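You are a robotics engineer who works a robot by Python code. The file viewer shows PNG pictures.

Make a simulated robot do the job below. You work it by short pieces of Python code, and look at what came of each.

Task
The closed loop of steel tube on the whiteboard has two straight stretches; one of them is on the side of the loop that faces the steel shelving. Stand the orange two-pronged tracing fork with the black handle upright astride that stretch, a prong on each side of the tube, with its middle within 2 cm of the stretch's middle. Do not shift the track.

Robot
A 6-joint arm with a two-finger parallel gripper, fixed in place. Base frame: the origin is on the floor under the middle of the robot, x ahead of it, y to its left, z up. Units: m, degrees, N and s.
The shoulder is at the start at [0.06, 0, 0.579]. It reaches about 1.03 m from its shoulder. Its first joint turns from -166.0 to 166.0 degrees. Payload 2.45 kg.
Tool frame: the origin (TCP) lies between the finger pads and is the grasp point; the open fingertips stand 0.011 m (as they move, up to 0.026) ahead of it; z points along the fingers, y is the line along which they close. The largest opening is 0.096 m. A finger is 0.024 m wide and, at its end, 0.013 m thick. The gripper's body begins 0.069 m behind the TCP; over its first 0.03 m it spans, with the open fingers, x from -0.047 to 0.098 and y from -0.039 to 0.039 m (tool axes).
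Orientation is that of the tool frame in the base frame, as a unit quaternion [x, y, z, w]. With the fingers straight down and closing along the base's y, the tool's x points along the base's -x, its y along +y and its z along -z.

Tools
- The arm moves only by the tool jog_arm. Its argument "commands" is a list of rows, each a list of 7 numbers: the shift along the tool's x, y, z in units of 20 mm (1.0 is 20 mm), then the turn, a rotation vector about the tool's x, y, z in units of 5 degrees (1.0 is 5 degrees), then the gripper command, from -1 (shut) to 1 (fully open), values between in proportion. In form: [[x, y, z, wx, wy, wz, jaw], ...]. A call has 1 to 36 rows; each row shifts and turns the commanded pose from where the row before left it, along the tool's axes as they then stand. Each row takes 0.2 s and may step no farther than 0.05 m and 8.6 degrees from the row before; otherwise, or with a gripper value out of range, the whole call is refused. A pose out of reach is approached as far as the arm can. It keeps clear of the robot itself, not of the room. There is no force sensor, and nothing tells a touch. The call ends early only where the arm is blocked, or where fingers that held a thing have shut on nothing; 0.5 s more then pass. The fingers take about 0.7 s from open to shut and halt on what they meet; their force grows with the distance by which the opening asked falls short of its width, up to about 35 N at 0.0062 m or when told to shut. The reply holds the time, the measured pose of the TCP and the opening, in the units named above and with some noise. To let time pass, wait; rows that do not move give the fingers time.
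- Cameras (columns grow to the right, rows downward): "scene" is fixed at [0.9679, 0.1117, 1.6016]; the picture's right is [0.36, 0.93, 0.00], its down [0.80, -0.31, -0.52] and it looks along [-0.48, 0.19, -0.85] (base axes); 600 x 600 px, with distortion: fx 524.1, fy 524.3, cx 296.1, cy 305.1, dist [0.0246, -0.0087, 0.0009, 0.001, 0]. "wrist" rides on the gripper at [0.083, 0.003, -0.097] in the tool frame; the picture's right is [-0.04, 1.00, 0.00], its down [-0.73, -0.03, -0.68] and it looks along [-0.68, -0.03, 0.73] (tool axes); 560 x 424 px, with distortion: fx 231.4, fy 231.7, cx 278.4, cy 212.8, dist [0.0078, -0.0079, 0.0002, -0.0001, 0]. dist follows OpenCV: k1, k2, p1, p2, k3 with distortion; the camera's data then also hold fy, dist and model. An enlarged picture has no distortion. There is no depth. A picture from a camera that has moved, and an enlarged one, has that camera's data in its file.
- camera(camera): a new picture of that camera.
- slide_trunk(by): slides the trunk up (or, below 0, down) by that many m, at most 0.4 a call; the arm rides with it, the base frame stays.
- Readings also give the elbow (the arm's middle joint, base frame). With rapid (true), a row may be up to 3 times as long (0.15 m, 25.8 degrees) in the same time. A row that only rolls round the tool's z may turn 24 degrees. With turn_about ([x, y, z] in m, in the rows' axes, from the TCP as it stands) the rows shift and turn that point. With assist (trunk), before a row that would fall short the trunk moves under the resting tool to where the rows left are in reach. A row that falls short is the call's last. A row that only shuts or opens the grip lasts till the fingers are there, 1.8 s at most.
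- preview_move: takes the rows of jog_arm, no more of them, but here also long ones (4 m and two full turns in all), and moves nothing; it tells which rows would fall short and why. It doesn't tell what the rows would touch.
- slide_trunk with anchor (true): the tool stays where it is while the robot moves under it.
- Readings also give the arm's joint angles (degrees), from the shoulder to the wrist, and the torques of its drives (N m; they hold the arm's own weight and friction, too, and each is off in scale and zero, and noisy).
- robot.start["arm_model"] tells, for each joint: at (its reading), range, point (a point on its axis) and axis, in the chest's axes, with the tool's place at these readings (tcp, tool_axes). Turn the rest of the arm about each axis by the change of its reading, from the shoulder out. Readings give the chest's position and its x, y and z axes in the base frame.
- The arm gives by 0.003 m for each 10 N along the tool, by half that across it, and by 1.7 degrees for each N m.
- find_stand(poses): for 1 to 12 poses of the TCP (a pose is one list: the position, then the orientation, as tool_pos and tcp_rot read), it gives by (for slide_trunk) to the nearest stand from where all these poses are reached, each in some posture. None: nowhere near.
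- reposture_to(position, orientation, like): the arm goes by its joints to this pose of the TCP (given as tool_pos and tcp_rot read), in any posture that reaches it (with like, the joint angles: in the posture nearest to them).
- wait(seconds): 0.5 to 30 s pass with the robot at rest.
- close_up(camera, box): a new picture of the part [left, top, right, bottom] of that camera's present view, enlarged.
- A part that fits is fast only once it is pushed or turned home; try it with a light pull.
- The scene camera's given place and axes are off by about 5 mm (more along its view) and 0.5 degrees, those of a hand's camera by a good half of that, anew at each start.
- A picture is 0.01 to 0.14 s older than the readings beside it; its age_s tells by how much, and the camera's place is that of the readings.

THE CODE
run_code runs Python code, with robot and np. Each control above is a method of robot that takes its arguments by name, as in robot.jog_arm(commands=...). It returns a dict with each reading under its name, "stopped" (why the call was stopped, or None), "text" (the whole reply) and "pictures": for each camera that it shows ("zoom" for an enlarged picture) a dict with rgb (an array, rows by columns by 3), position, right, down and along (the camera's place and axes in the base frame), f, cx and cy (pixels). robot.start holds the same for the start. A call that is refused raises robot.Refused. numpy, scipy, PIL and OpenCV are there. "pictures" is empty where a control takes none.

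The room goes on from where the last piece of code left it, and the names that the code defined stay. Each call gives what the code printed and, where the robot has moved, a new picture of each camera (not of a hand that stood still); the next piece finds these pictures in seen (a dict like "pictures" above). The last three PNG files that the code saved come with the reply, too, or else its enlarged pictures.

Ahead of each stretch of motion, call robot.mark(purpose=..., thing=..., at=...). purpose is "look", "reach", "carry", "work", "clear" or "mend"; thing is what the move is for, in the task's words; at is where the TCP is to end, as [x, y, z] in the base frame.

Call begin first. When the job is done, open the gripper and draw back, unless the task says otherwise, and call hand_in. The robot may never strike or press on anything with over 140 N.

Request:
begin()

```text
The code runs in /workdir/runs/start0.
t: 0.0
tool_pos: [0.2294, 0.3862, 0.9666]
tcp_rot: [0.0, 1.0, 0.002, 0.001]
gripper_width: 0.0961
joint angles: [-66.3, 7.2, 0.0, 57.5, 0.0, 115.2, 66.2]
joint torques: [0.27, -16.91, -0.1, -10.89, 0.04, -0.09, 0.08]
elbow: [0.0976, 0.0859, 0.9856]
trunk travel left (down, up): [-0.114, 0.036]
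chest position: [0.0001, 0.0009, 0.5778]
chest axes: [[1.0, 0.0, 0.0], [0.0, 1.0, -0.0002], [0.0, 0.0002, 1.0]]
at 0 s; pictures: scene, wrist
```

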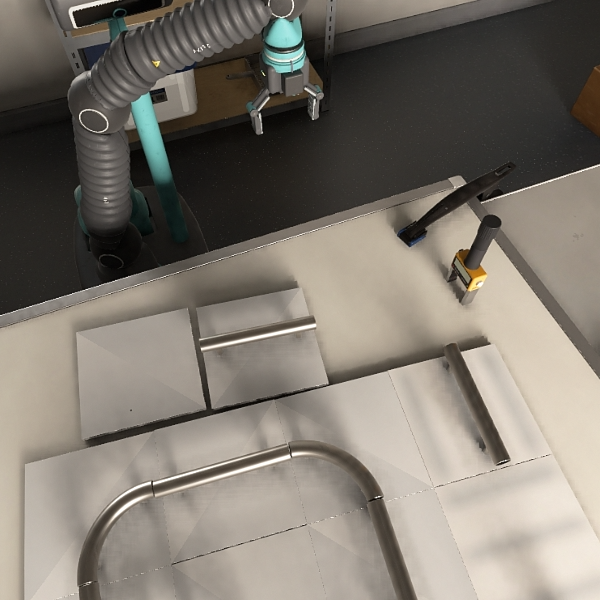

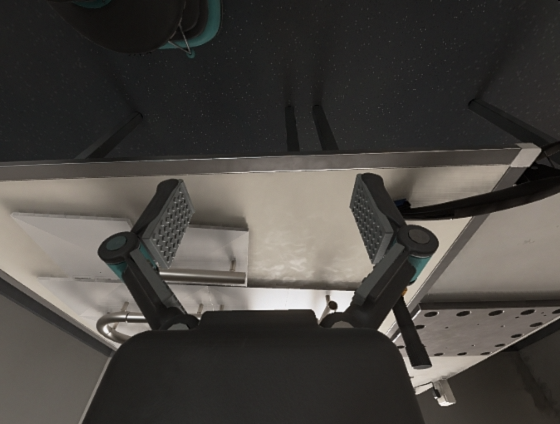

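```python
import json
from PIL import Image
s=robot.start
for k,v in s.items():
    if k!='pictures': print(k, v)
for k,v in s['pictures'].items():
    print(k,{a:b for a,b in v.items() if a!='rgb'})
r=robot.camera(camera='scene')
Image.fromarray(r['pictures']['scene']['rgb']).resize((1200,1200),Image.LANCZOS).save('a.png')
z=robot.close_up(camera='scene',box=[425,205,525,305])
print(z['text']); print({a:b for a,b in z['pictures']['zoom'].items() if a!='rgb'}, z['pictures']['zoom']['rgb'].shape)
Image.fromarray(z['pictures']['zoom']['rgb']).save('b.png')
```

```text
stopped None
text t: 0.0
tool_pos: [0.2294, 0.3862, 0.9666]
tcp_rot: [0.0, 1.0, 0.002, 0.001]
gripper_width: 0.0961
joint angles: [-66.3, 7.2, 0.0, 57.5, 0.0, 115.2, 66.2]
joint torques: [0.27, -16.91, -0.1, -10.89, 0.04, -0.09, 0.08]
elbow: [0.0976, 0.0859, 0.9856]
trunk travel left (down, up): [-0.114, 0.036]
chest position: [0.0001, 0.0009, 0.5778]
chest axes: [[1.0, 0.0, 0.0], [0.0, 1.0, -0.0002], [0.0, 0.0002, 1.0]]
t 0.0
tool_pos [0.2294, 0.3862, 0.9666]
tcp_rot [0.0, 1.0, 0.002, 0.001]
gripper_width 0.0961
joint angles [-66.3, 7.2, 0.0, 57.5, 0.0, 115.2, 66.2]
joint torques [0.27, -16.91, -0.1, -10.89, 0.04, -0.09, 0.08]
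elbow [0.0976, 0.0859, 0.9856]
trunk travel left (down, up) [-0.114, 0.036]
chest position [0.0001, 0.0009, 0.5778]
chest axes [[1.0, 0.0, 0.0], [0.0, 1.0, -0.0002], [0.0, 0.0002, 1.0]]
arm_model {'at': [-66.26, 7.16, 0.0, 57.48, -0.01, 115.16, 66.24], 'range': [[-164.0, 164.0], [-84.0, 118.0], [0.0, 0.0], [2.0, 147.0], [-164.0, 164.0], [-115.0, 115.0], [-172.0, 172.0]], 'point': [[0.06, -0.0001, -0.1749], [0.06, -0.0001, 0.0001], [0.0663, 0.0141, 0.1239], [0.0969, 0.0836, 0.4079], [0.1347, 0.1695, 0.4967], [0.2297, 0.3855, 0.6086], [0.2298, 0.3857, 0.5386]], 'axis': [[0.0, 0.0002, -1.0], [-0.9154, 0.4026, 0.0001], [0.0, 0.0, 0.0], [-0.9154, 0.4026, 0.0001], [0.3638, 0.8271, 0.4285], [-0.9153, 0.4027, -0.0001], [0.0016, 0.0033, -1.0]], 'slides': [False, False, False, False, False, False, False], 'tcp': [0.23, 0.3862, 0.387], 'tool_axes': [[-1.0, -0.0002, -0.0016], [-0.0002, 1.0, 0.0033], [0.0016, 0.0033, -1.0]]}
scene {'position': array([0.9679, 0.1117, 1.6016]), 'right': array([0.3604, 0.9328, 0.    ]), 'down': array([ 0.797 , -0.3079, -0.5196]), 'along': array([-0.4847,  0.1872, -0.8544]), 'f': 524.1, 'cx': 296.1, 'cy': 305.1, 'fy': 524.3, 'dist': array([ 0.0246, -0.0087,  0.0009,  0.001 ,  0.    ]), 'model': 'radial', 'age_s': 0.034}
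wrist {'position': array([0.1472, 0.3894, 1.0634]), 'right': array([0.0388, 0.9992, 0.0038]), 'down': array([ 0.7324, -0.031 ,  0.6801]), 'along': array([ 0.6797, -0.0237, -0.7331]), 'f': 231.4, 'cx': 278.4, 'cy': 212.8, 'fy': 231.7, 'dist': array([ 0.0078, -0.0079,  0.0002, -0.0001,  0.    ]), 'model': 'radial', 'age_s': 0.051}
6.02 times; it has an f, cx and cy of its own
{'position': array([0.9679, 0.1117, 1.6016]), 'right': array([0.3604, 0.9328, 0.    ]), 'down': array([ 0.797 , -0.3079, -0.5196]), 'along': array([-0.4847,  0.1872, -0.8544]), 'f': 3154.8, 'cx': -772.1, 'cy': 600.9, 'age_s': 0.034} (600, 600, 3)
at 0 s; pictures: a.png, b.png
```

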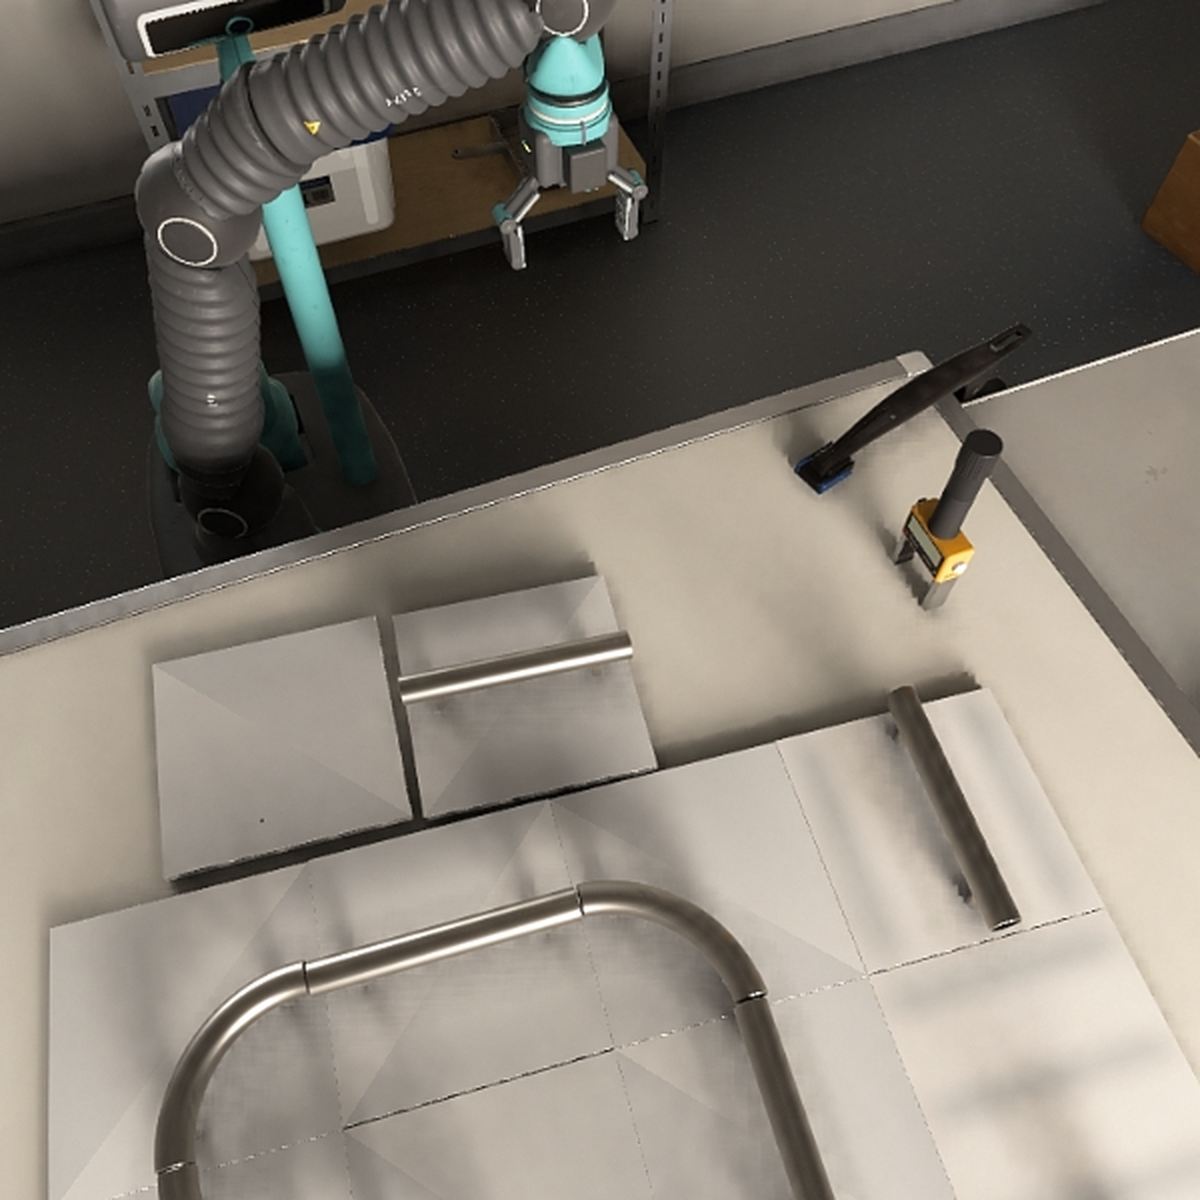

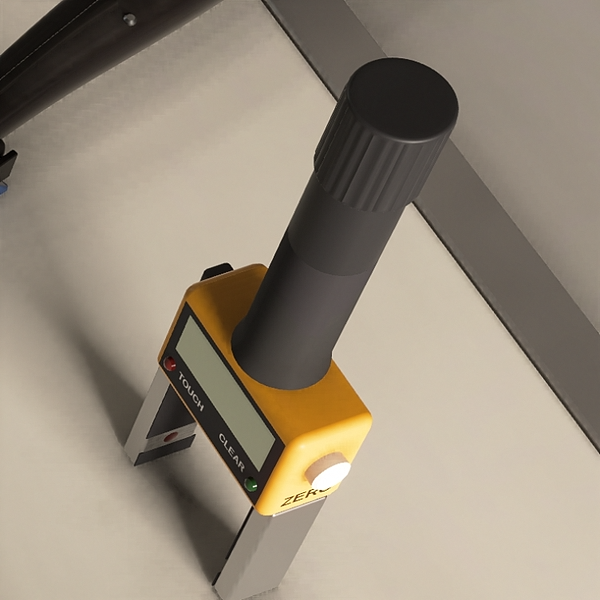

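```python
Z={}
Z['fork']=z['pictures']['zoom']
def cu(name,cam,box):
    r=robot.close_up(camera=cam,box=box); p=r['pictures']['zoom']; Z[name]=p
    Image.fromarray(p['rgb']).save(name+'.png'); print(name,p['rgb'].shape,p['f'],p['cx'],p['cy']); return p
cu('w1','wrist',[360,120,560,424])
cu('w2','wrist',[0,180,280,392])
cu('s1','scene',[130,380,330,580]);
```

```text
w1 (420, 560, 3) 313.0 165.1 126.5
w2 (420, 560, 3) 451.6 555.0 64.2
s1 (600, 600, 3) 1575.5 498.2 -222.3
at 0 s; pictures: w1.png, w2.png, s1.png
```

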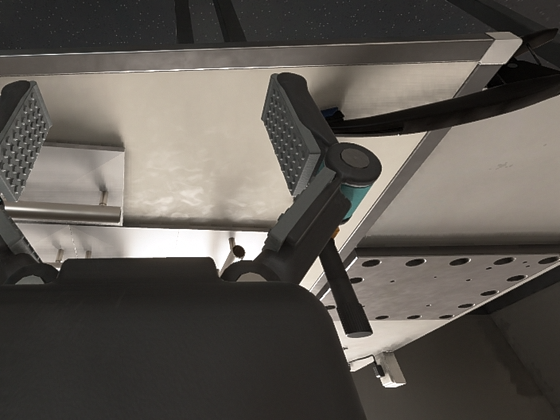

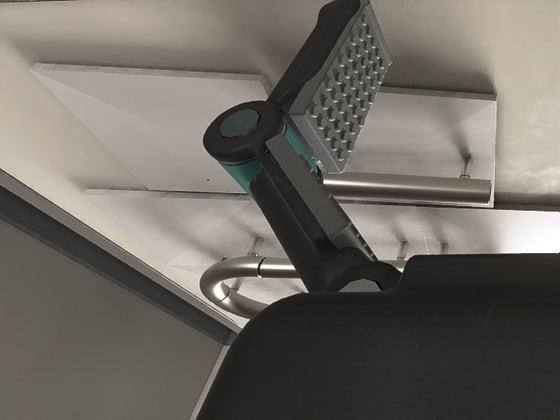

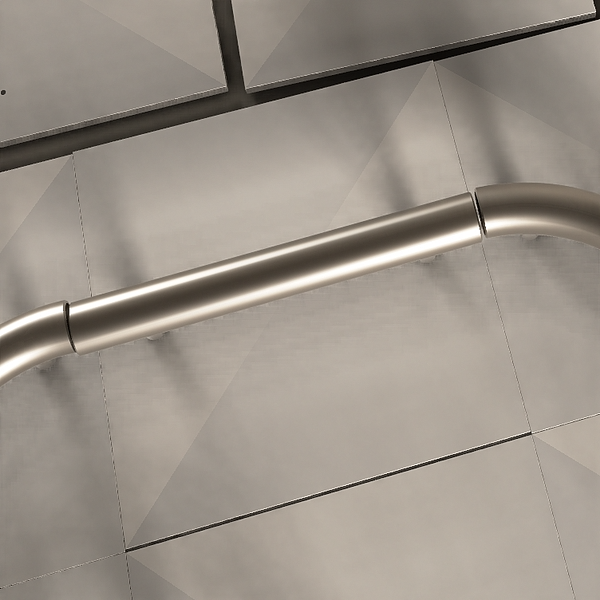

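```python
cu('w3','wrist',[190,220,290,295])
cu('w4','wrist',[80,285,180,360])
cu('w5','wrist',[375,295,475,375]);
```

```text
w3 (420, 560, 3) 1297.1 494.8 -40.1
w4 (420, 560, 3) 1290.6 1107.4 -400.9
w5 (420, 560, 3) 1209.7 -487.3 -428.4
at 0 s; pictures: w3.png, w4.png, w5.png
```

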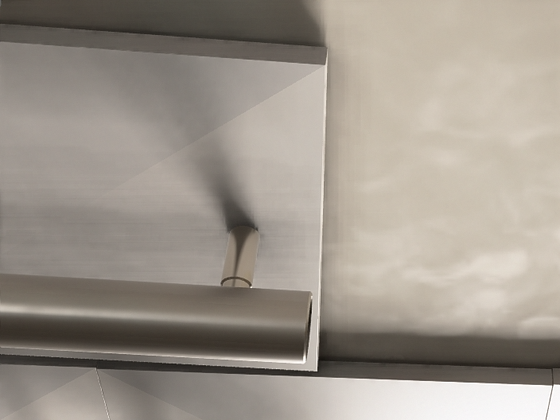

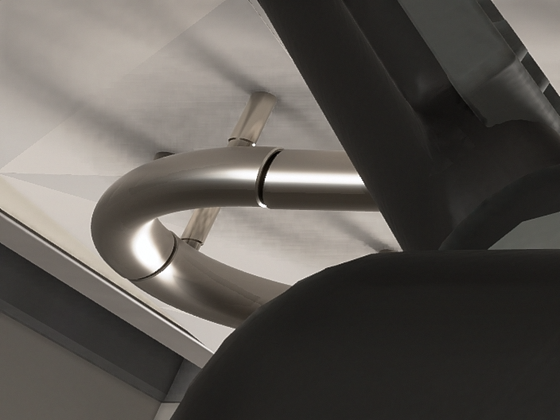

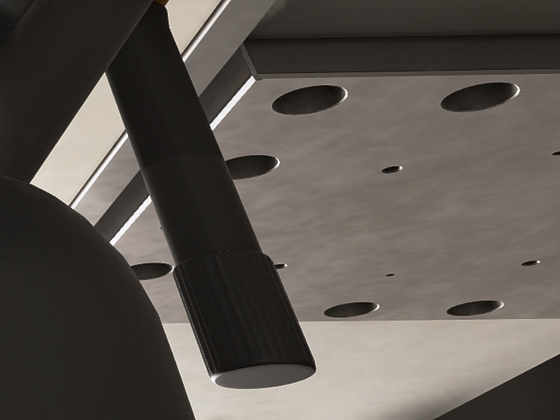

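```python
cu('s3','scene',[240,275,360,395])
cu('s4','scene',[420,330,560,470])
cu('s5','scene',[385,150,545,310]);
```

```text
s3 (600, 600, 3) 2621.9 280.5 150.7
s4 (600, 600, 3) 2256.1 -529.2 -106.1
s5 (600, 600, 3) 1970.7 -331.7 581.7
at 0 s; pictures: s3.png, s4.png, s5.png
```

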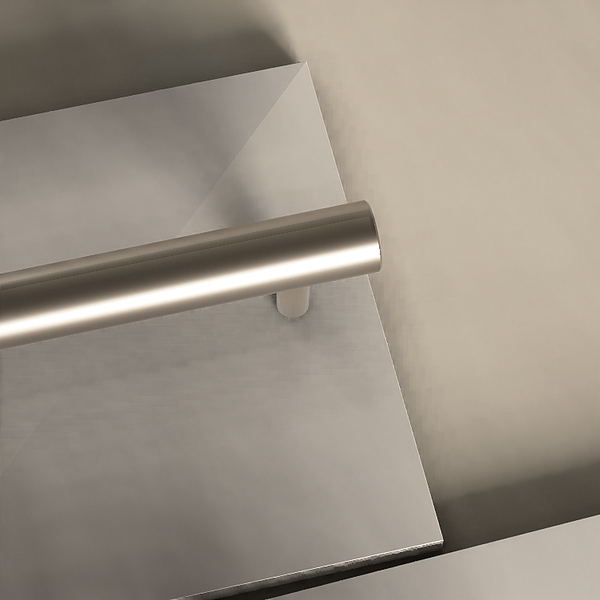

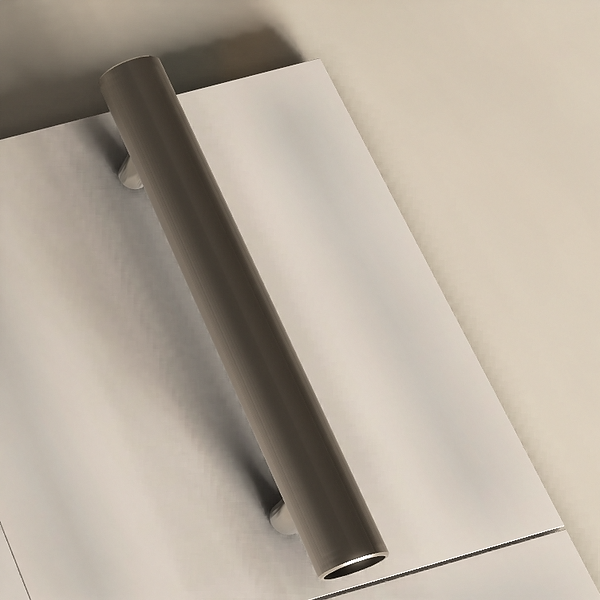

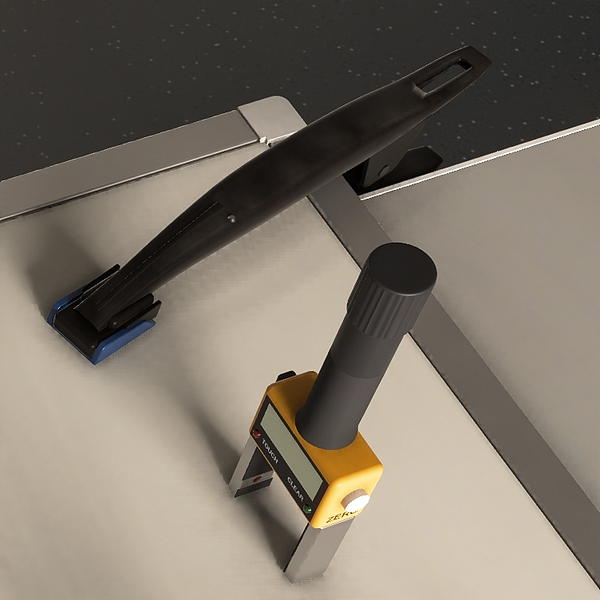

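```python
import cv2
np.set_printoptions(precision=4,suppress=True)
def ray(p,u,v):
    if 'dist' in p:
        K=np.array([[p['f'],0,p['cx']],[0,p.get('fy',p['f']),p['cy']],[0,0,1]])
        x,y=cv2.undistortPoints(np.array([[[u,v]]],float),K,np.array(p['dist']))[0,0]
    else:
        x,y=(u-p['cx'])/p['f'],(v-p['cy'])/p['f']
    d=np.array(p['along'])+x*np.array(p['right'])+y*np.array(p['down'])
    return np.array(p['position']),d/np.linalg.norm(d)
def tri(*obs):
    A=np.zeros((3,3));b=np.zeros(3);rs=[ray(Z[n],u,v) for n,u,v in obs]
    for o,d in rs:
        M=np.eye(3)-np.outer(d,d);A+=M;b+=M@o
    X=np.linalg.solve(A,b)
    return X,[round(float(np.linalg.norm(np.cross(X-o,d))),4) for o,d in rs]
def onz(n,u,v,z):
    o,d=ray(Z[n],u,v);return o+d*(z-o[2])/d[2]
def proj(n,X):
    p=Z[n];d=np.array(X)-p['position']
    return np.array([p['cx']+p['f']*d@p['right']/(d@p['along']),p['cy']+p['f']*d@p['down']/(d@p['along'])])
print('tile corner',tri(('s3',305,62),('w3',326,65)))
print('tile corner2',tri(('s3',443,541),('w3',317,371)))
print('tube end',tri(('s3',373,236),('w3',309,327)))
print('post foot',tri(('s3',292,305),('w3',243,232)))
print('joint L',tri(('s1',70,328),('w4',270,179)))
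print('fork top',tri(('fork',404,98),('w5',264,376)))
print('grid corner',tri(('s1',433,61),('w3',96,368)))
```

```text
tile corner (array([0.4635, 0.3193, 0.7702]), [0.0027, 0.0027])
tile corner2 (array([0.6612, 0.2912, 0.7693]), [0.0016, 0.0016])
tube end (array([0.5621, 0.3049, 0.8082]), [0.0019, 0.0019])
post foot (array([0.5579, 0.2762, 0.769 ]), [0.0016, 0.0016])
joint L (array([ 0.7348, -0.0211,  0.8066]), [0.0007, 0.0007])
fork top (array([0.5729, 0.5951, 0.9636]), [0.0004, 0.0004])
grid corner (array([0.6554, 0.195 , 0.7688]), [0.0015, 0.0015])
at 0 s; pictures: none, as the robot has not moved
```

```python
cu('f2','scene',[425,235,505,315])
for n,uv in dict(a=(73,153),b=(433,61),c=(531,433),d=(126,550)).items(): print(n,onz('s1',*uv,0.769))
L=onz('s1',70,328,0.807);R=onz('s1',479,214,0.807);print(L,R,(L+R)/2,np.linalg.norm(L-R),np.degrees(np.arctan2(*(R-L)[[1,0]])))
# tile thickness
X=onz('w3',326,65,0.769)
for dz in (0.004,0.006,0.008,0.01): print(dz,proj('w3',X-[0,0,dz]))
Image.fromarray(Z['f2']['rgb']).resize((1200,1200),Image.LANCZOS).save('f2.png')
```

```text
f2 (600, 600, 3) 3939.5 -964.7 525.9
a [ 0.6341 -0.0057  0.769 ]
b [0.6549 0.1936 0.769 ]
c [0.8546 0.1728 0.769 ]
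d [ 0.8334 -0.0265  0.769 ]
[ 0.7345 -0.0217  0.807 ] [0.7543 0.1838 0.807 ] [0.7444 0.0811 0.807 ] 0.2064056380490198 84.50160590915188
0.004 [326.9822  56.1586]
0.006 [327.5211  51.8112]
0.008 [328.0564  47.4929]
0.01 [328.5881  43.2033]
at 0 s; pictures: f2.png
```

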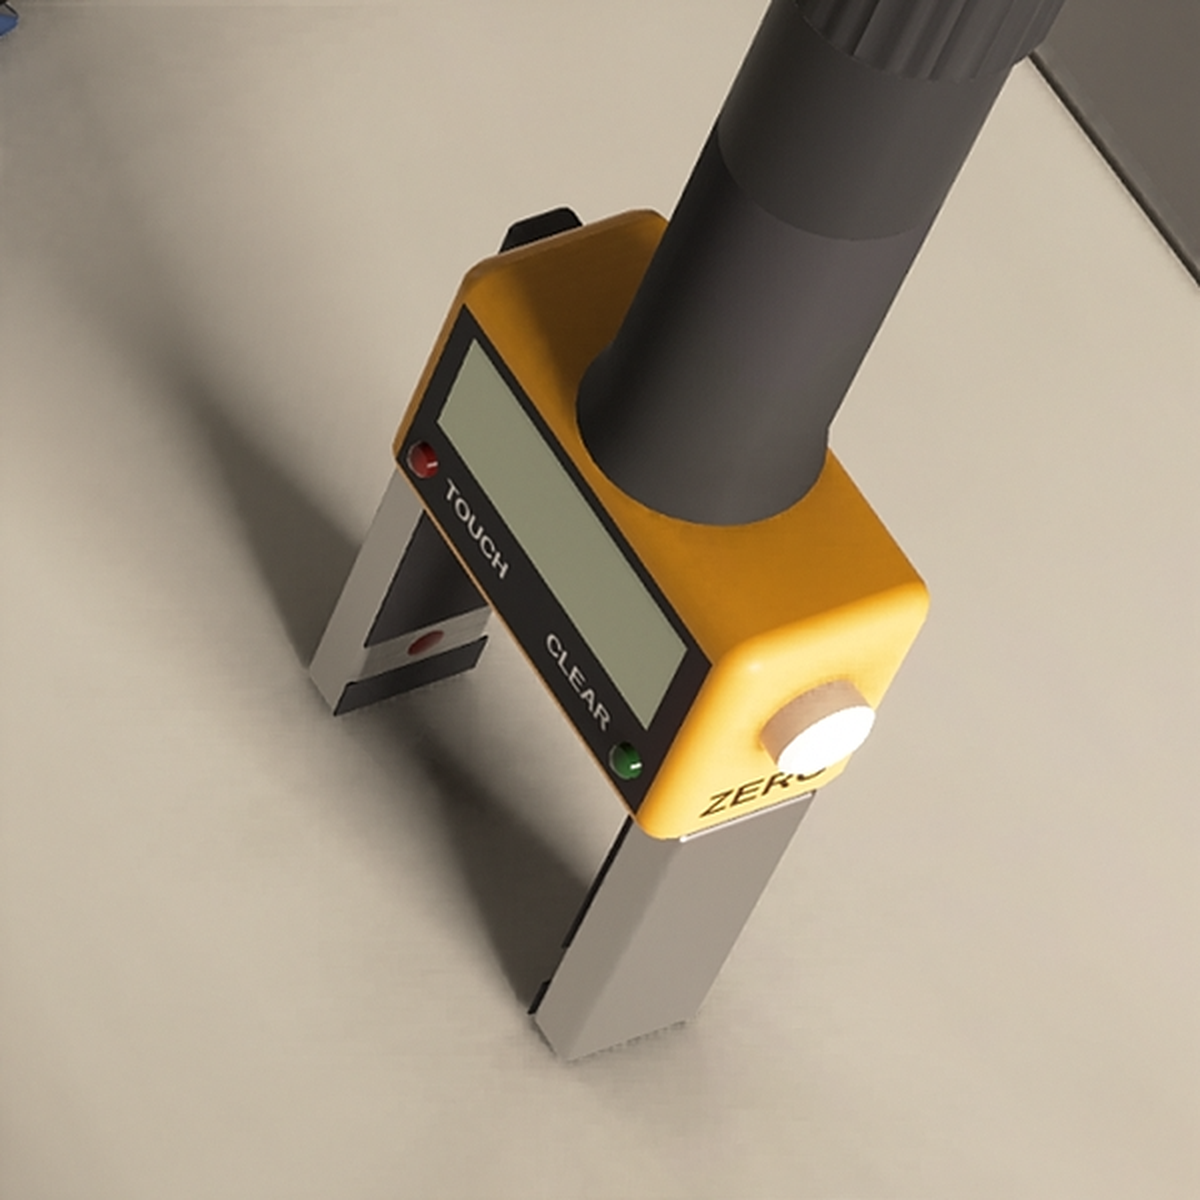

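```python
zb=0.761
P={n:onz('f2',u/2,v/2,zb) for n,(u,v) in dict(A=(308,672),B=(335,716),C=(475,667),D=(529,1013),E=(564,1062),F=(692,1018)).items()}
for n in P: print(n,P[n])
ang=lambda d:np.degrees(np.arctan2(d[1],d[0]))
for a,b in ['AE','BD','BC','EF','AB','DE']: print(a,b,np.linalg.norm(P[b]-P[a]),ang(P[b]-P[a]))
c=(P['A']+P['F'])/2;print(c,(P['C']+P['D'])/2)
for h in (0.06,0.1,0.105,0.11,0.19,0.2,0.21): print(h,proj('fork',c+[0,0,h]))
# heights along the edge over E
for h in (0.06,0.065,0.07,0.075,0.1,0.105,0.11): print(h,2*proj('f2',P['E']+[0,0,h]))
# panel top edge
a=onz('f2',467/2,304/2,0.862);b=onz('f2',712/2,660/2,0.862);print(a,b,ang(b-a))
a=onz('fork',350,95,0.96);b=onz('fork',459,103,0.96);print('cap d',np.linalg.norm(a-b))
a=onz('s1',270,250,0.807);b=onz('s1',284,298,0.807);print('tube d',np.linalg.norm(a-b))
print('brush foot',onz('s5',100,335,zb))
cu('w6','wrist',[390,130,560,258]);
```

```text
A [0.5414 0.585  0.761 ]
B [0.5486 0.5848 0.761 ]
C [0.5485 0.6054 0.761 ]
D [0.5967 0.5851 0.761 ]
E [0.6045 0.5855 0.761 ]
F [0.6047 0.6038 0.761 ]
A E 0.0631251076012667 0.5239418723911052
B D 0.0480444069822208 0.39767153747014705
B C 0.020592501394698034 90.46386846178748
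E F 0.018258393433678313 89.53614961405331
A B 0.007231536335567166 -1.2530617100219787
D E 0.007859694913822926 2.9312300346919464
[0.5731 0.5944 0.761 ] [0.5726 0.5953 0.761 ]
0.06 [251.9383 408.9885]
0.1 [290.2075 330.1175]
0.105 [295.1933 319.8422]
0.11 [300.226 309.47 ]
0.19 [387.7314 129.1258]
0.2 [399.6841 104.4919]
0.21 [411.8857  79.345 ]
0.06 [700.7609 799.0285]
0.065 [712.8753 775.7944]
0.07 [725.1018 752.3453]
0.075 [737.442  728.6782]
0.1 [800.9048 606.9635]
0.105 [813.9616 581.9221]
0.11 [827.1439 556.6401]
[0.5538 0.5712 0.862 ] [0.6077 0.5716 0.862 ] 0.4833114764889357
cap d 0.02832722079461215
tube d 0.024904807159105303
brush foot [0.4296 0.5697 0.761 ]
w6 (420, 560, 3) 750.4 -361.4 271.7
at 0 s; pictures: w6.png
```

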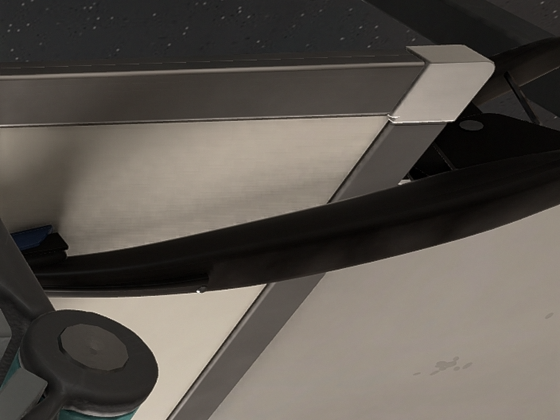

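```python
from scipy.spatial.transform import Rotation as Rot, Slerp
print('screw',tri(('s5',231,218),('w6',201,289)))
print('seam',tri(('s5',220,203),('w6',208,275)))
print('board inner corner',tri(('s5',260,141),('w6',390,118)))
for zz in (0.85,0.9,0.95,1.0): print(zz,onz('s5',480,55,zz))
def toolR(az,th):
    a,t=np.radians([az,th])
    z=np.array([np.sin(t)*np.cos(a),np.sin(t)*np.sin(a),-np.cos(t)]);y=np.array([-np.sin(a),np.cos(a),0])
    return Rot.from_matrix(np.c_[np.cross(y,z),y,z])
def rows_from(p0,R0,poses):
    rows=[];p=np.array(p0,float);R=R0
    for q,Q,j in poses:
        rows.append([*(R.inv().apply(q-p)/0.02),*(np.degrees((R.inv()*Q).as_rotvec())/5),j]);p,R=np.array(q),Q
    return [[float(x) for x in r] for r in rows]
p0=np.array(s['tool_pos']);R0=Rot.from_quat(s['tcp_rot'])
G=np.array([0.573,0.595,0.912]);T=np.array([0.7444,0.082,0.920])
for az,th in [(40,60),(40,65),(40,70)]:
    Rg=toolR(az,th);Rt=toolR(az-6.4,th);zd=Rg.apply([0,0,1])
    ps=[(G-0.09*zd,Rg,1),(G,Rg,1),(G+[0,0,0.085],Rg,1),(T+[0,0,0.08],Rt,1),(T,Rt,1),(T-0.1*Rt.apply([0,0,1]),Rt,1)]
    print(az,th,robot.preview_move(commands=rows_from(p0,R0,ps))['text'])
```

```text
screw (array([0.4104, 0.6507, 0.8034]), [0.0016, 0.0016])
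seam (array([0.4001, 0.6491, 0.8047]), [0.0011, 0.0011])
board inner corner (array([0.3399, 0.7199, 0.7682]), [0.0025, 0.0025])
0.85 [0.3909 0.7984 0.85  ]
0.9 [0.4293 0.7527 0.9   ]
0.95 [0.4677 0.707  0.95  ]
1.0 [0.5061 0.6613 1.    ]
40 60 every row is in reach
40 65 every row is in reach
40 70 every row is in reach
at 0 s; pictures: scene, wrist
```

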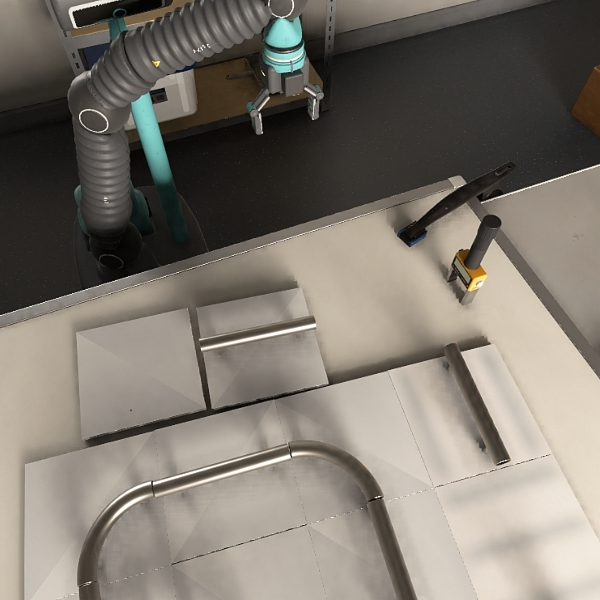

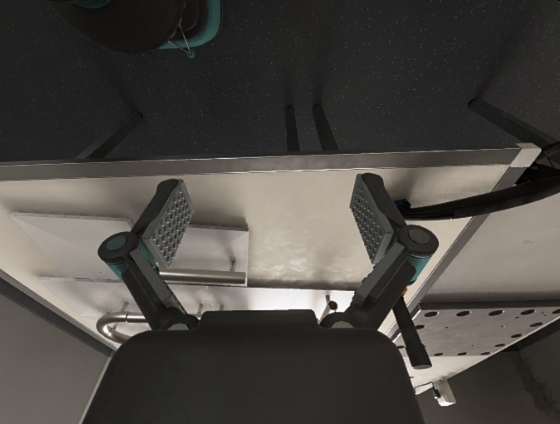

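```python
from scipy.optimize import least_squares
am=s['arm_model'];chest=np.array(s['chest position'])
def fk(q):
    Rm=Rot.identity();t=np.zeros(3);pts=[]
    for i in range(7):
        pt=np.array(am['point'][i]);pts.append(Rm.apply(pt)+t+chest)
        r=Rot.from_rotvec(np.array(am['axis'][i])*np.radians(q[i]-am['at'][i]))
        t=t+Rm.apply(pt-r.apply(pt));Rm=Rm*r
    return Rm.apply(am['tcp'])+t+chest,Rm*Rot.from_matrix(np.array(am['tool_axes']).T),pts
def ik(p,R,q0):
    def f(x):
        a,b,_=fk(np.insert(x,2,0));return np.r_[a-p,0.3*(b.inv()*R).as_rotvec()]
    r=least_squares(f,np.delete(q0,2));return np.insert(r.x,2,0),r.cost
print('shelf foot',onz.__call__('s5',0,0,0) if False else (lambda o,d:o-d*o[2]/d[2])(*ray(s['pictures']['scene'],328,110)))
AZ,TH=38,62
Rg=toolR(AZ,TH);Rt=toolR(AZ-6.4,TH);zd=Rg.apply([0,0,1])
pre=G-0.10*zd
sm=lambda u:u*u*(3-2*u)
def seg(pa,Ra,pb,Rb,n,j):
    sl=Slerp([0,1],Rot.concatenate([Ra,Rb]))
    return [(pa+(pb-pa)*sm(k/n),sl(sm(k/n)),j) for k in range(1,n+1)]
path=seg(p0,R0,pre,Rg,14,1)
q=np.array(s['joint angles'])
for p,R,j in path+seg(pre,Rg,G,Rg,2,1)+[(G+[0,-0.02,0.09],Rg,1)]+seg(G+[0,-0.02,0.09],Rg,T+[0,0,0.08],Rt,5,1)+[(T,Rt,1),(T-0.12*Rt.apply([0,0,1]),Rt,1)]:
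    q,c=ik(p,R,q);print(p,q.round(0),round(c,7),fk(q)[2][3])
```

```text
shelf foot [-0.8691  0.9784  0.    ]
[0.2334 0.3885 0.9665] [-66.   7.   0.  57.  -1. 115.  65.] 0.0 [0.0974 0.0856 0.9854]
[0.2446 0.3948 0.9662] [-66.   8.   0.  56.  -3. 113.  63.] 0.0 [0.0989 0.0887 0.9846]
[0.2618 0.4044 0.9657] [-66.   8.   0.  56.  -6. 110.  60.] 0.0 [0.101  0.0926 0.9836]
[0.2837 0.4168 0.9651] [-66.   9.   0.  56.  -9. 105.  56.] 0.0 [0.1031 0.0961 0.9825]
[0.3093 0.4312 0.9644] [-65.   9.   0.  57. -12. 100.  52.] 0.0 [0.1052 0.0985 0.9817]
[0.3373 0.447  0.9636] [-64.  10.   0.  58. -15.  92.  48.] 0.0 [0.1073 0.0994 0.9813]
[0.3664 0.4634 0.9628] [-63.  10.   0.  60. -18.  84.  44.] 0.0 [0.1094 0.0994 0.981 ]
[0.3956 0.4799 0.962 ] [-62.  10.   0.  62. -20.  75.  40.] 0.0 [0.1122 0.0993 0.9807]
[0.4235 0.4956 0.9612] [-61.  10.   0.  64. -22.  66.  37.] 0.0 [0.1158 0.1    0.9801]
[0.4491 0.51   0.9605] [-59.  11.   0.  66. -23.  58.  34.] 0.0 [0.1204 0.1017 0.979 ]
[0.4711 0.5224 0.9599] [-58.  12.   0.  68. -24.  50.  32.] 0.0 [0.1256 0.1044 0.9774]
[0.4882 0.5321 0.9594] [-57.  12.   0.  69. -24.  44.  30.] 0.0 [0.1307 0.1075 0.9758]
[0.4994 0.5384 0.9591] [-56.  13.   0.  69. -25.  41.  29.] 0.0 [0.1346 0.1099 0.9744]
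[0.5034 0.5406 0.9589] [-55.  13.   0.  69. -25.  39.  28.] 0.0 [0.1361 0.1109 0.9738]
[0.5382 0.5678 0.9355] [-54.  19.   0.  65. -24.  38.  27.] 0.0 [0.1626 0.1419 0.9577]
[0.573 0.595 0.912] [-53.  26.   0.  58. -22.  37.  25.] 0.0 [0.191  0.1736 0.9352]
[0.573 0.575 1.002] [-52.  30.   0.  38. -15.  53.  16.] 0.0 [0.2091 0.1892 0.9199]
[0.5908 0.5237 1.0018] [-47.  23.   0.  48. -12.  48.  13.] 0.0 [0.1968 0.148  0.9444]
[0.6333 0.4015 1.0013] [-35.  14.   0.  61.   1.  42.  -2.] 0.0 [0.1768 0.0814 0.971 ]
[0.6841 0.2555 1.0007] [-18.  11.   0.  66.  21.  44. -23.] 0.0 [0.1737 0.0366 0.9785]
[0.7266 0.1333 1.0002] [ -3.  14.   0.  62.  34.  51. -38.] 0.0 [0.199  0.0085 0.972 ]
[0.7444 0.082  1.    ] [  2.  17.   0.  58.  37.  54. -42.] 0.0 [ 0.218  -0.0058  0.9648]
[0.7444 0.082  0.92  ] [  2.  13.   0.  75.  45.  44. -53.] 0.0 [ 0.1954 -0.0049  0.9733]
[0.6542 0.0265 0.9763] [ 10.   3.   0.  80.  47.  54. -55.] 0.0 [ 0.1177 -0.0097  0.9917]
at 0 s; pictures: none, as the robot has not moved
```

```python
robot.mark(purpose='reach',thing='orange tracing fork',at=G.tolist())
r=robot.jog_arm(commands=rows_from(p0,R0,path));print(r['text'])
cp,cR=pre.copy(),Rg
print(pre,Rg.as_quat(),np.degrees((Rot.from_quat(r['tcp_rot'])*Rg.inv()).as_rotvec()))
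```

```text
t: 3.2
tool_pos: [0.5048, 0.5406, 0.9579]
tcp_rot: [-0.28, 0.811, 0.166, 0.487]
gripper_width: 0.0961
joint angles: [-55.4, 13.4, 0.0, 69.2, -24.9, 39.3, 28.1]
joint torques: [0.22, -24.05, -0.12, -13.89, -0.56, -1.45, 0.13]
elbow: [0.139, 0.1142, 0.9742]
joints allow a turn about the tool's z of: [140.0, -200.0]
trunk travel left (down, up): [-0.114, 0.036]
chest position: [0.0001, 0.0009, 0.5778]
chest axes: [[1.0, 0.0, -0.0001], [0.0, 1.0, -0.0003], [0.0001, 0.0003, 1.0]]
[0.5034 0.5406 0.9589] [-0.2791  0.8105  0.1677  0.487 ] [-0.2176 -0.044  -0.0245]
at 3 s; pictures: scene, wrist
```

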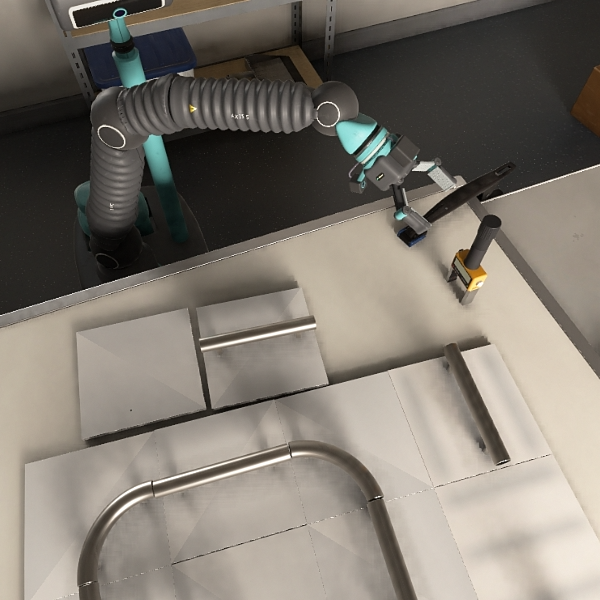

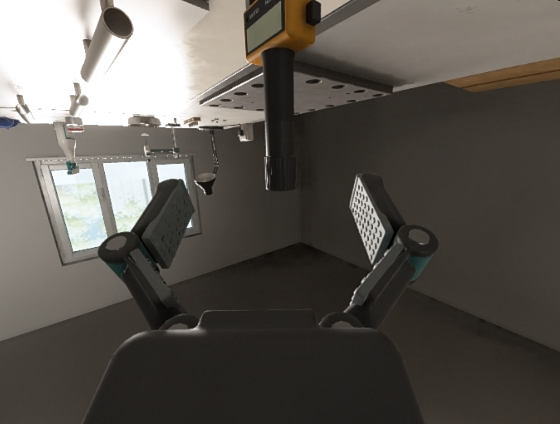

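```python
p=cu('w7','wrist',[150,0,414,200])
im=p['rgb'].copy()
im=(255*(im/255.)**0.6).astype(np.uint8)
for zz in (0.866,0.912,0.935,0.9636):
    for dy in (-0.013,0,0.013):
        uv=proj('w7',np.array([0.573,0.595,zz])+dy*Rg.apply([0,1,0]));print(zz,dy,uv);cv2.circle(im,tuple(int(round(x)) for x in uv),1,(255,0,0),-1)
Image.fromarray(im).resize((1120,840),Image.LANCZOS).save('w7.png')
cu('s6','scene',[380,140,510,270]);
```

```text
w7 (420, 560, 3) 485.2 272.2 446.7
0.866 -0.013 [238.1308 146.3391]
0.866 0 [271.7204 144.9308]
0.866 0.013 [305.4367 143.5172]
0.912 -0.013 [243.5852 272.1737]
0.912 0 [275.2274 271.0706]
0.912 0.013 [306.9819 269.9635]
0.935 -0.013 [246.0812 329.757 ]
0.935 0 [276.8319 328.7844]
0.935 0.013 [307.6888 327.8083]
0.9636 -0.013 [248.9948 396.9752]
0.9636 0 [278.7048 396.1475]
0.9636 0.013 [308.5138 395.317 ]
s6 (600, 600, 3) 2426.0 -386.2 762.0
at 3 s; pictures: w7.png, s6.png
```

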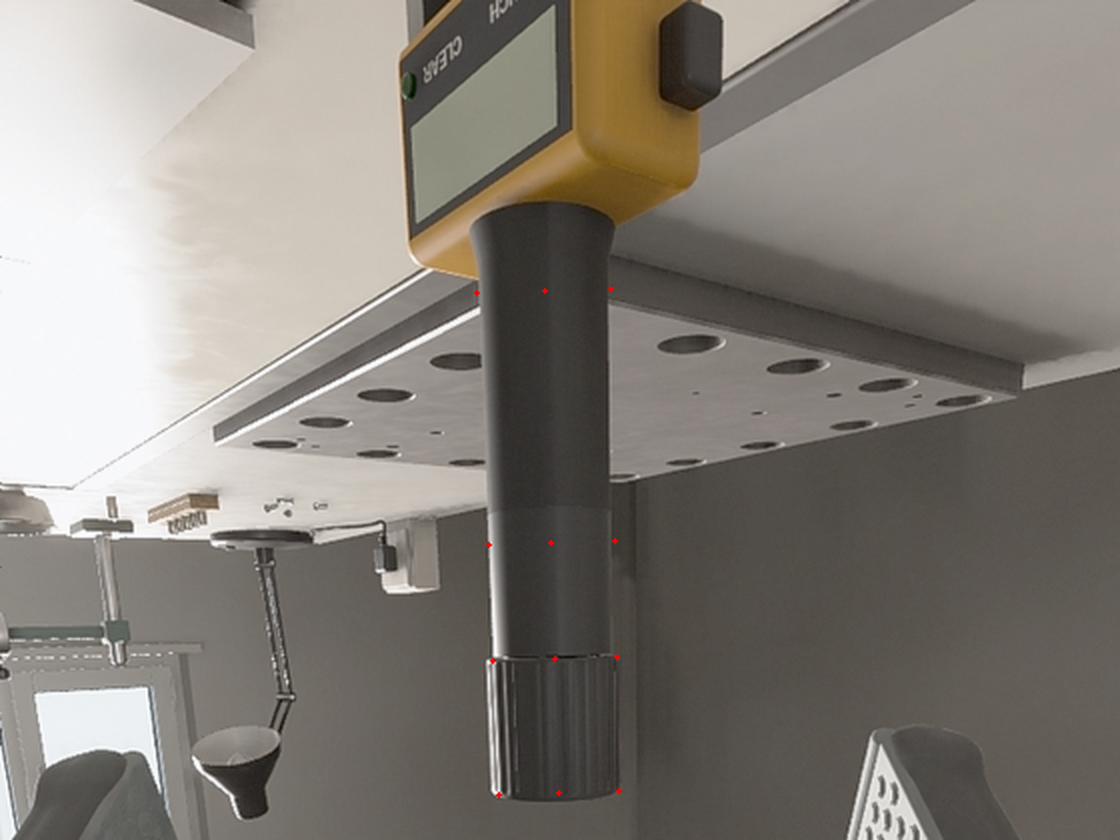

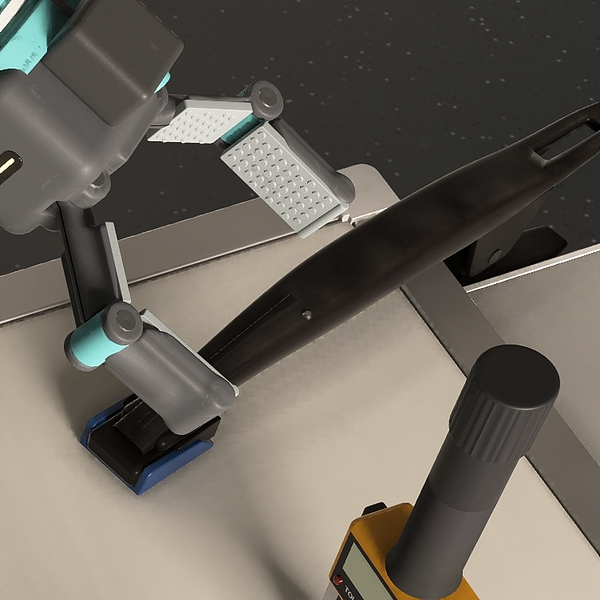

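```python
tp=np.array(r['tool_pos']);tR=Rot.from_quat(r['tcp_rot'])
for x in (-0.011,0.011):
    for zz in (0.011,-0.027): print(x,zz,proj('s6',tp+tR.apply([x,0.048,zz])))
print('green led',tri(('w7',409/2,85/2),('f2',625/2,761/2)))
print('lcd corner',tri(('w7',557/2,126/2),('f2',478/2,339/2)))
print('lcd corner2',tri(('w7',418/2,224/2),('f2',687/2,649/2)))
print('top',tri(('w7',556/2,795/2),('fork',404,98),('w5',264,376)))
```

```text
-0.011 0.011 [369.7394 209.9591]
-0.011 -0.027 [294.4293 138.226 ]
0.011 0.011 [328.8992 237.2367]
0.011 -0.027 [254.9467 167.2711]
green led (array([0.5975, 0.5801, 0.825 ]), [0.0023, 0.0023])
lcd corner (array([0.5506, 0.5798, 0.8495]), [0.002, 0.002])
lcd corner2 (array([0.5977, 0.5806, 0.8485]), [0.0022, 0.0022])
top (array([0.573 , 0.5949, 0.9639]), [0.0004, 0.0004, 0.0005])
at 3 s; pictures: none, as the robot has not moved
```

```python
for x in (-0.011,0.011):
    for zz in (0.011,-0.027): print(x,zz,proj('s6',tp+tR.apply([x,-0.048,zz])))
def big(name,cam,box,g=0.7):
    p=cu(name,cam,box);im=(255*(p['rgb']/255.)**g).astype(np.uint8)
    Image.fromarray(im).resize((im.shape[1]*2,im.shape[0]*2),Image.LANCZOS).save(name+'.png')
big('s7','scene',[380,150,470,240])
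big('w8','wrist',[100,170,240,275])
big('w9','wrist',[310,165,450,270])
```

```text
-0.011 0.011 [264.2919 387.5036]
-0.011 -0.027 [184.207  313.3669]
0.011 0.011 [223.78   412.1122]
0.011 -0.027 [145.2351 339.8692]
s7 (600, 600, 3) 3500.6 -558.1 1033.3
w8 (420, 560, 3) 927.4 713.7 171.0
w9 (420, 560, 3) 926.6 -126.5 191.1
at 3 s; pictures: s7.png, w8.png, w9.png
```

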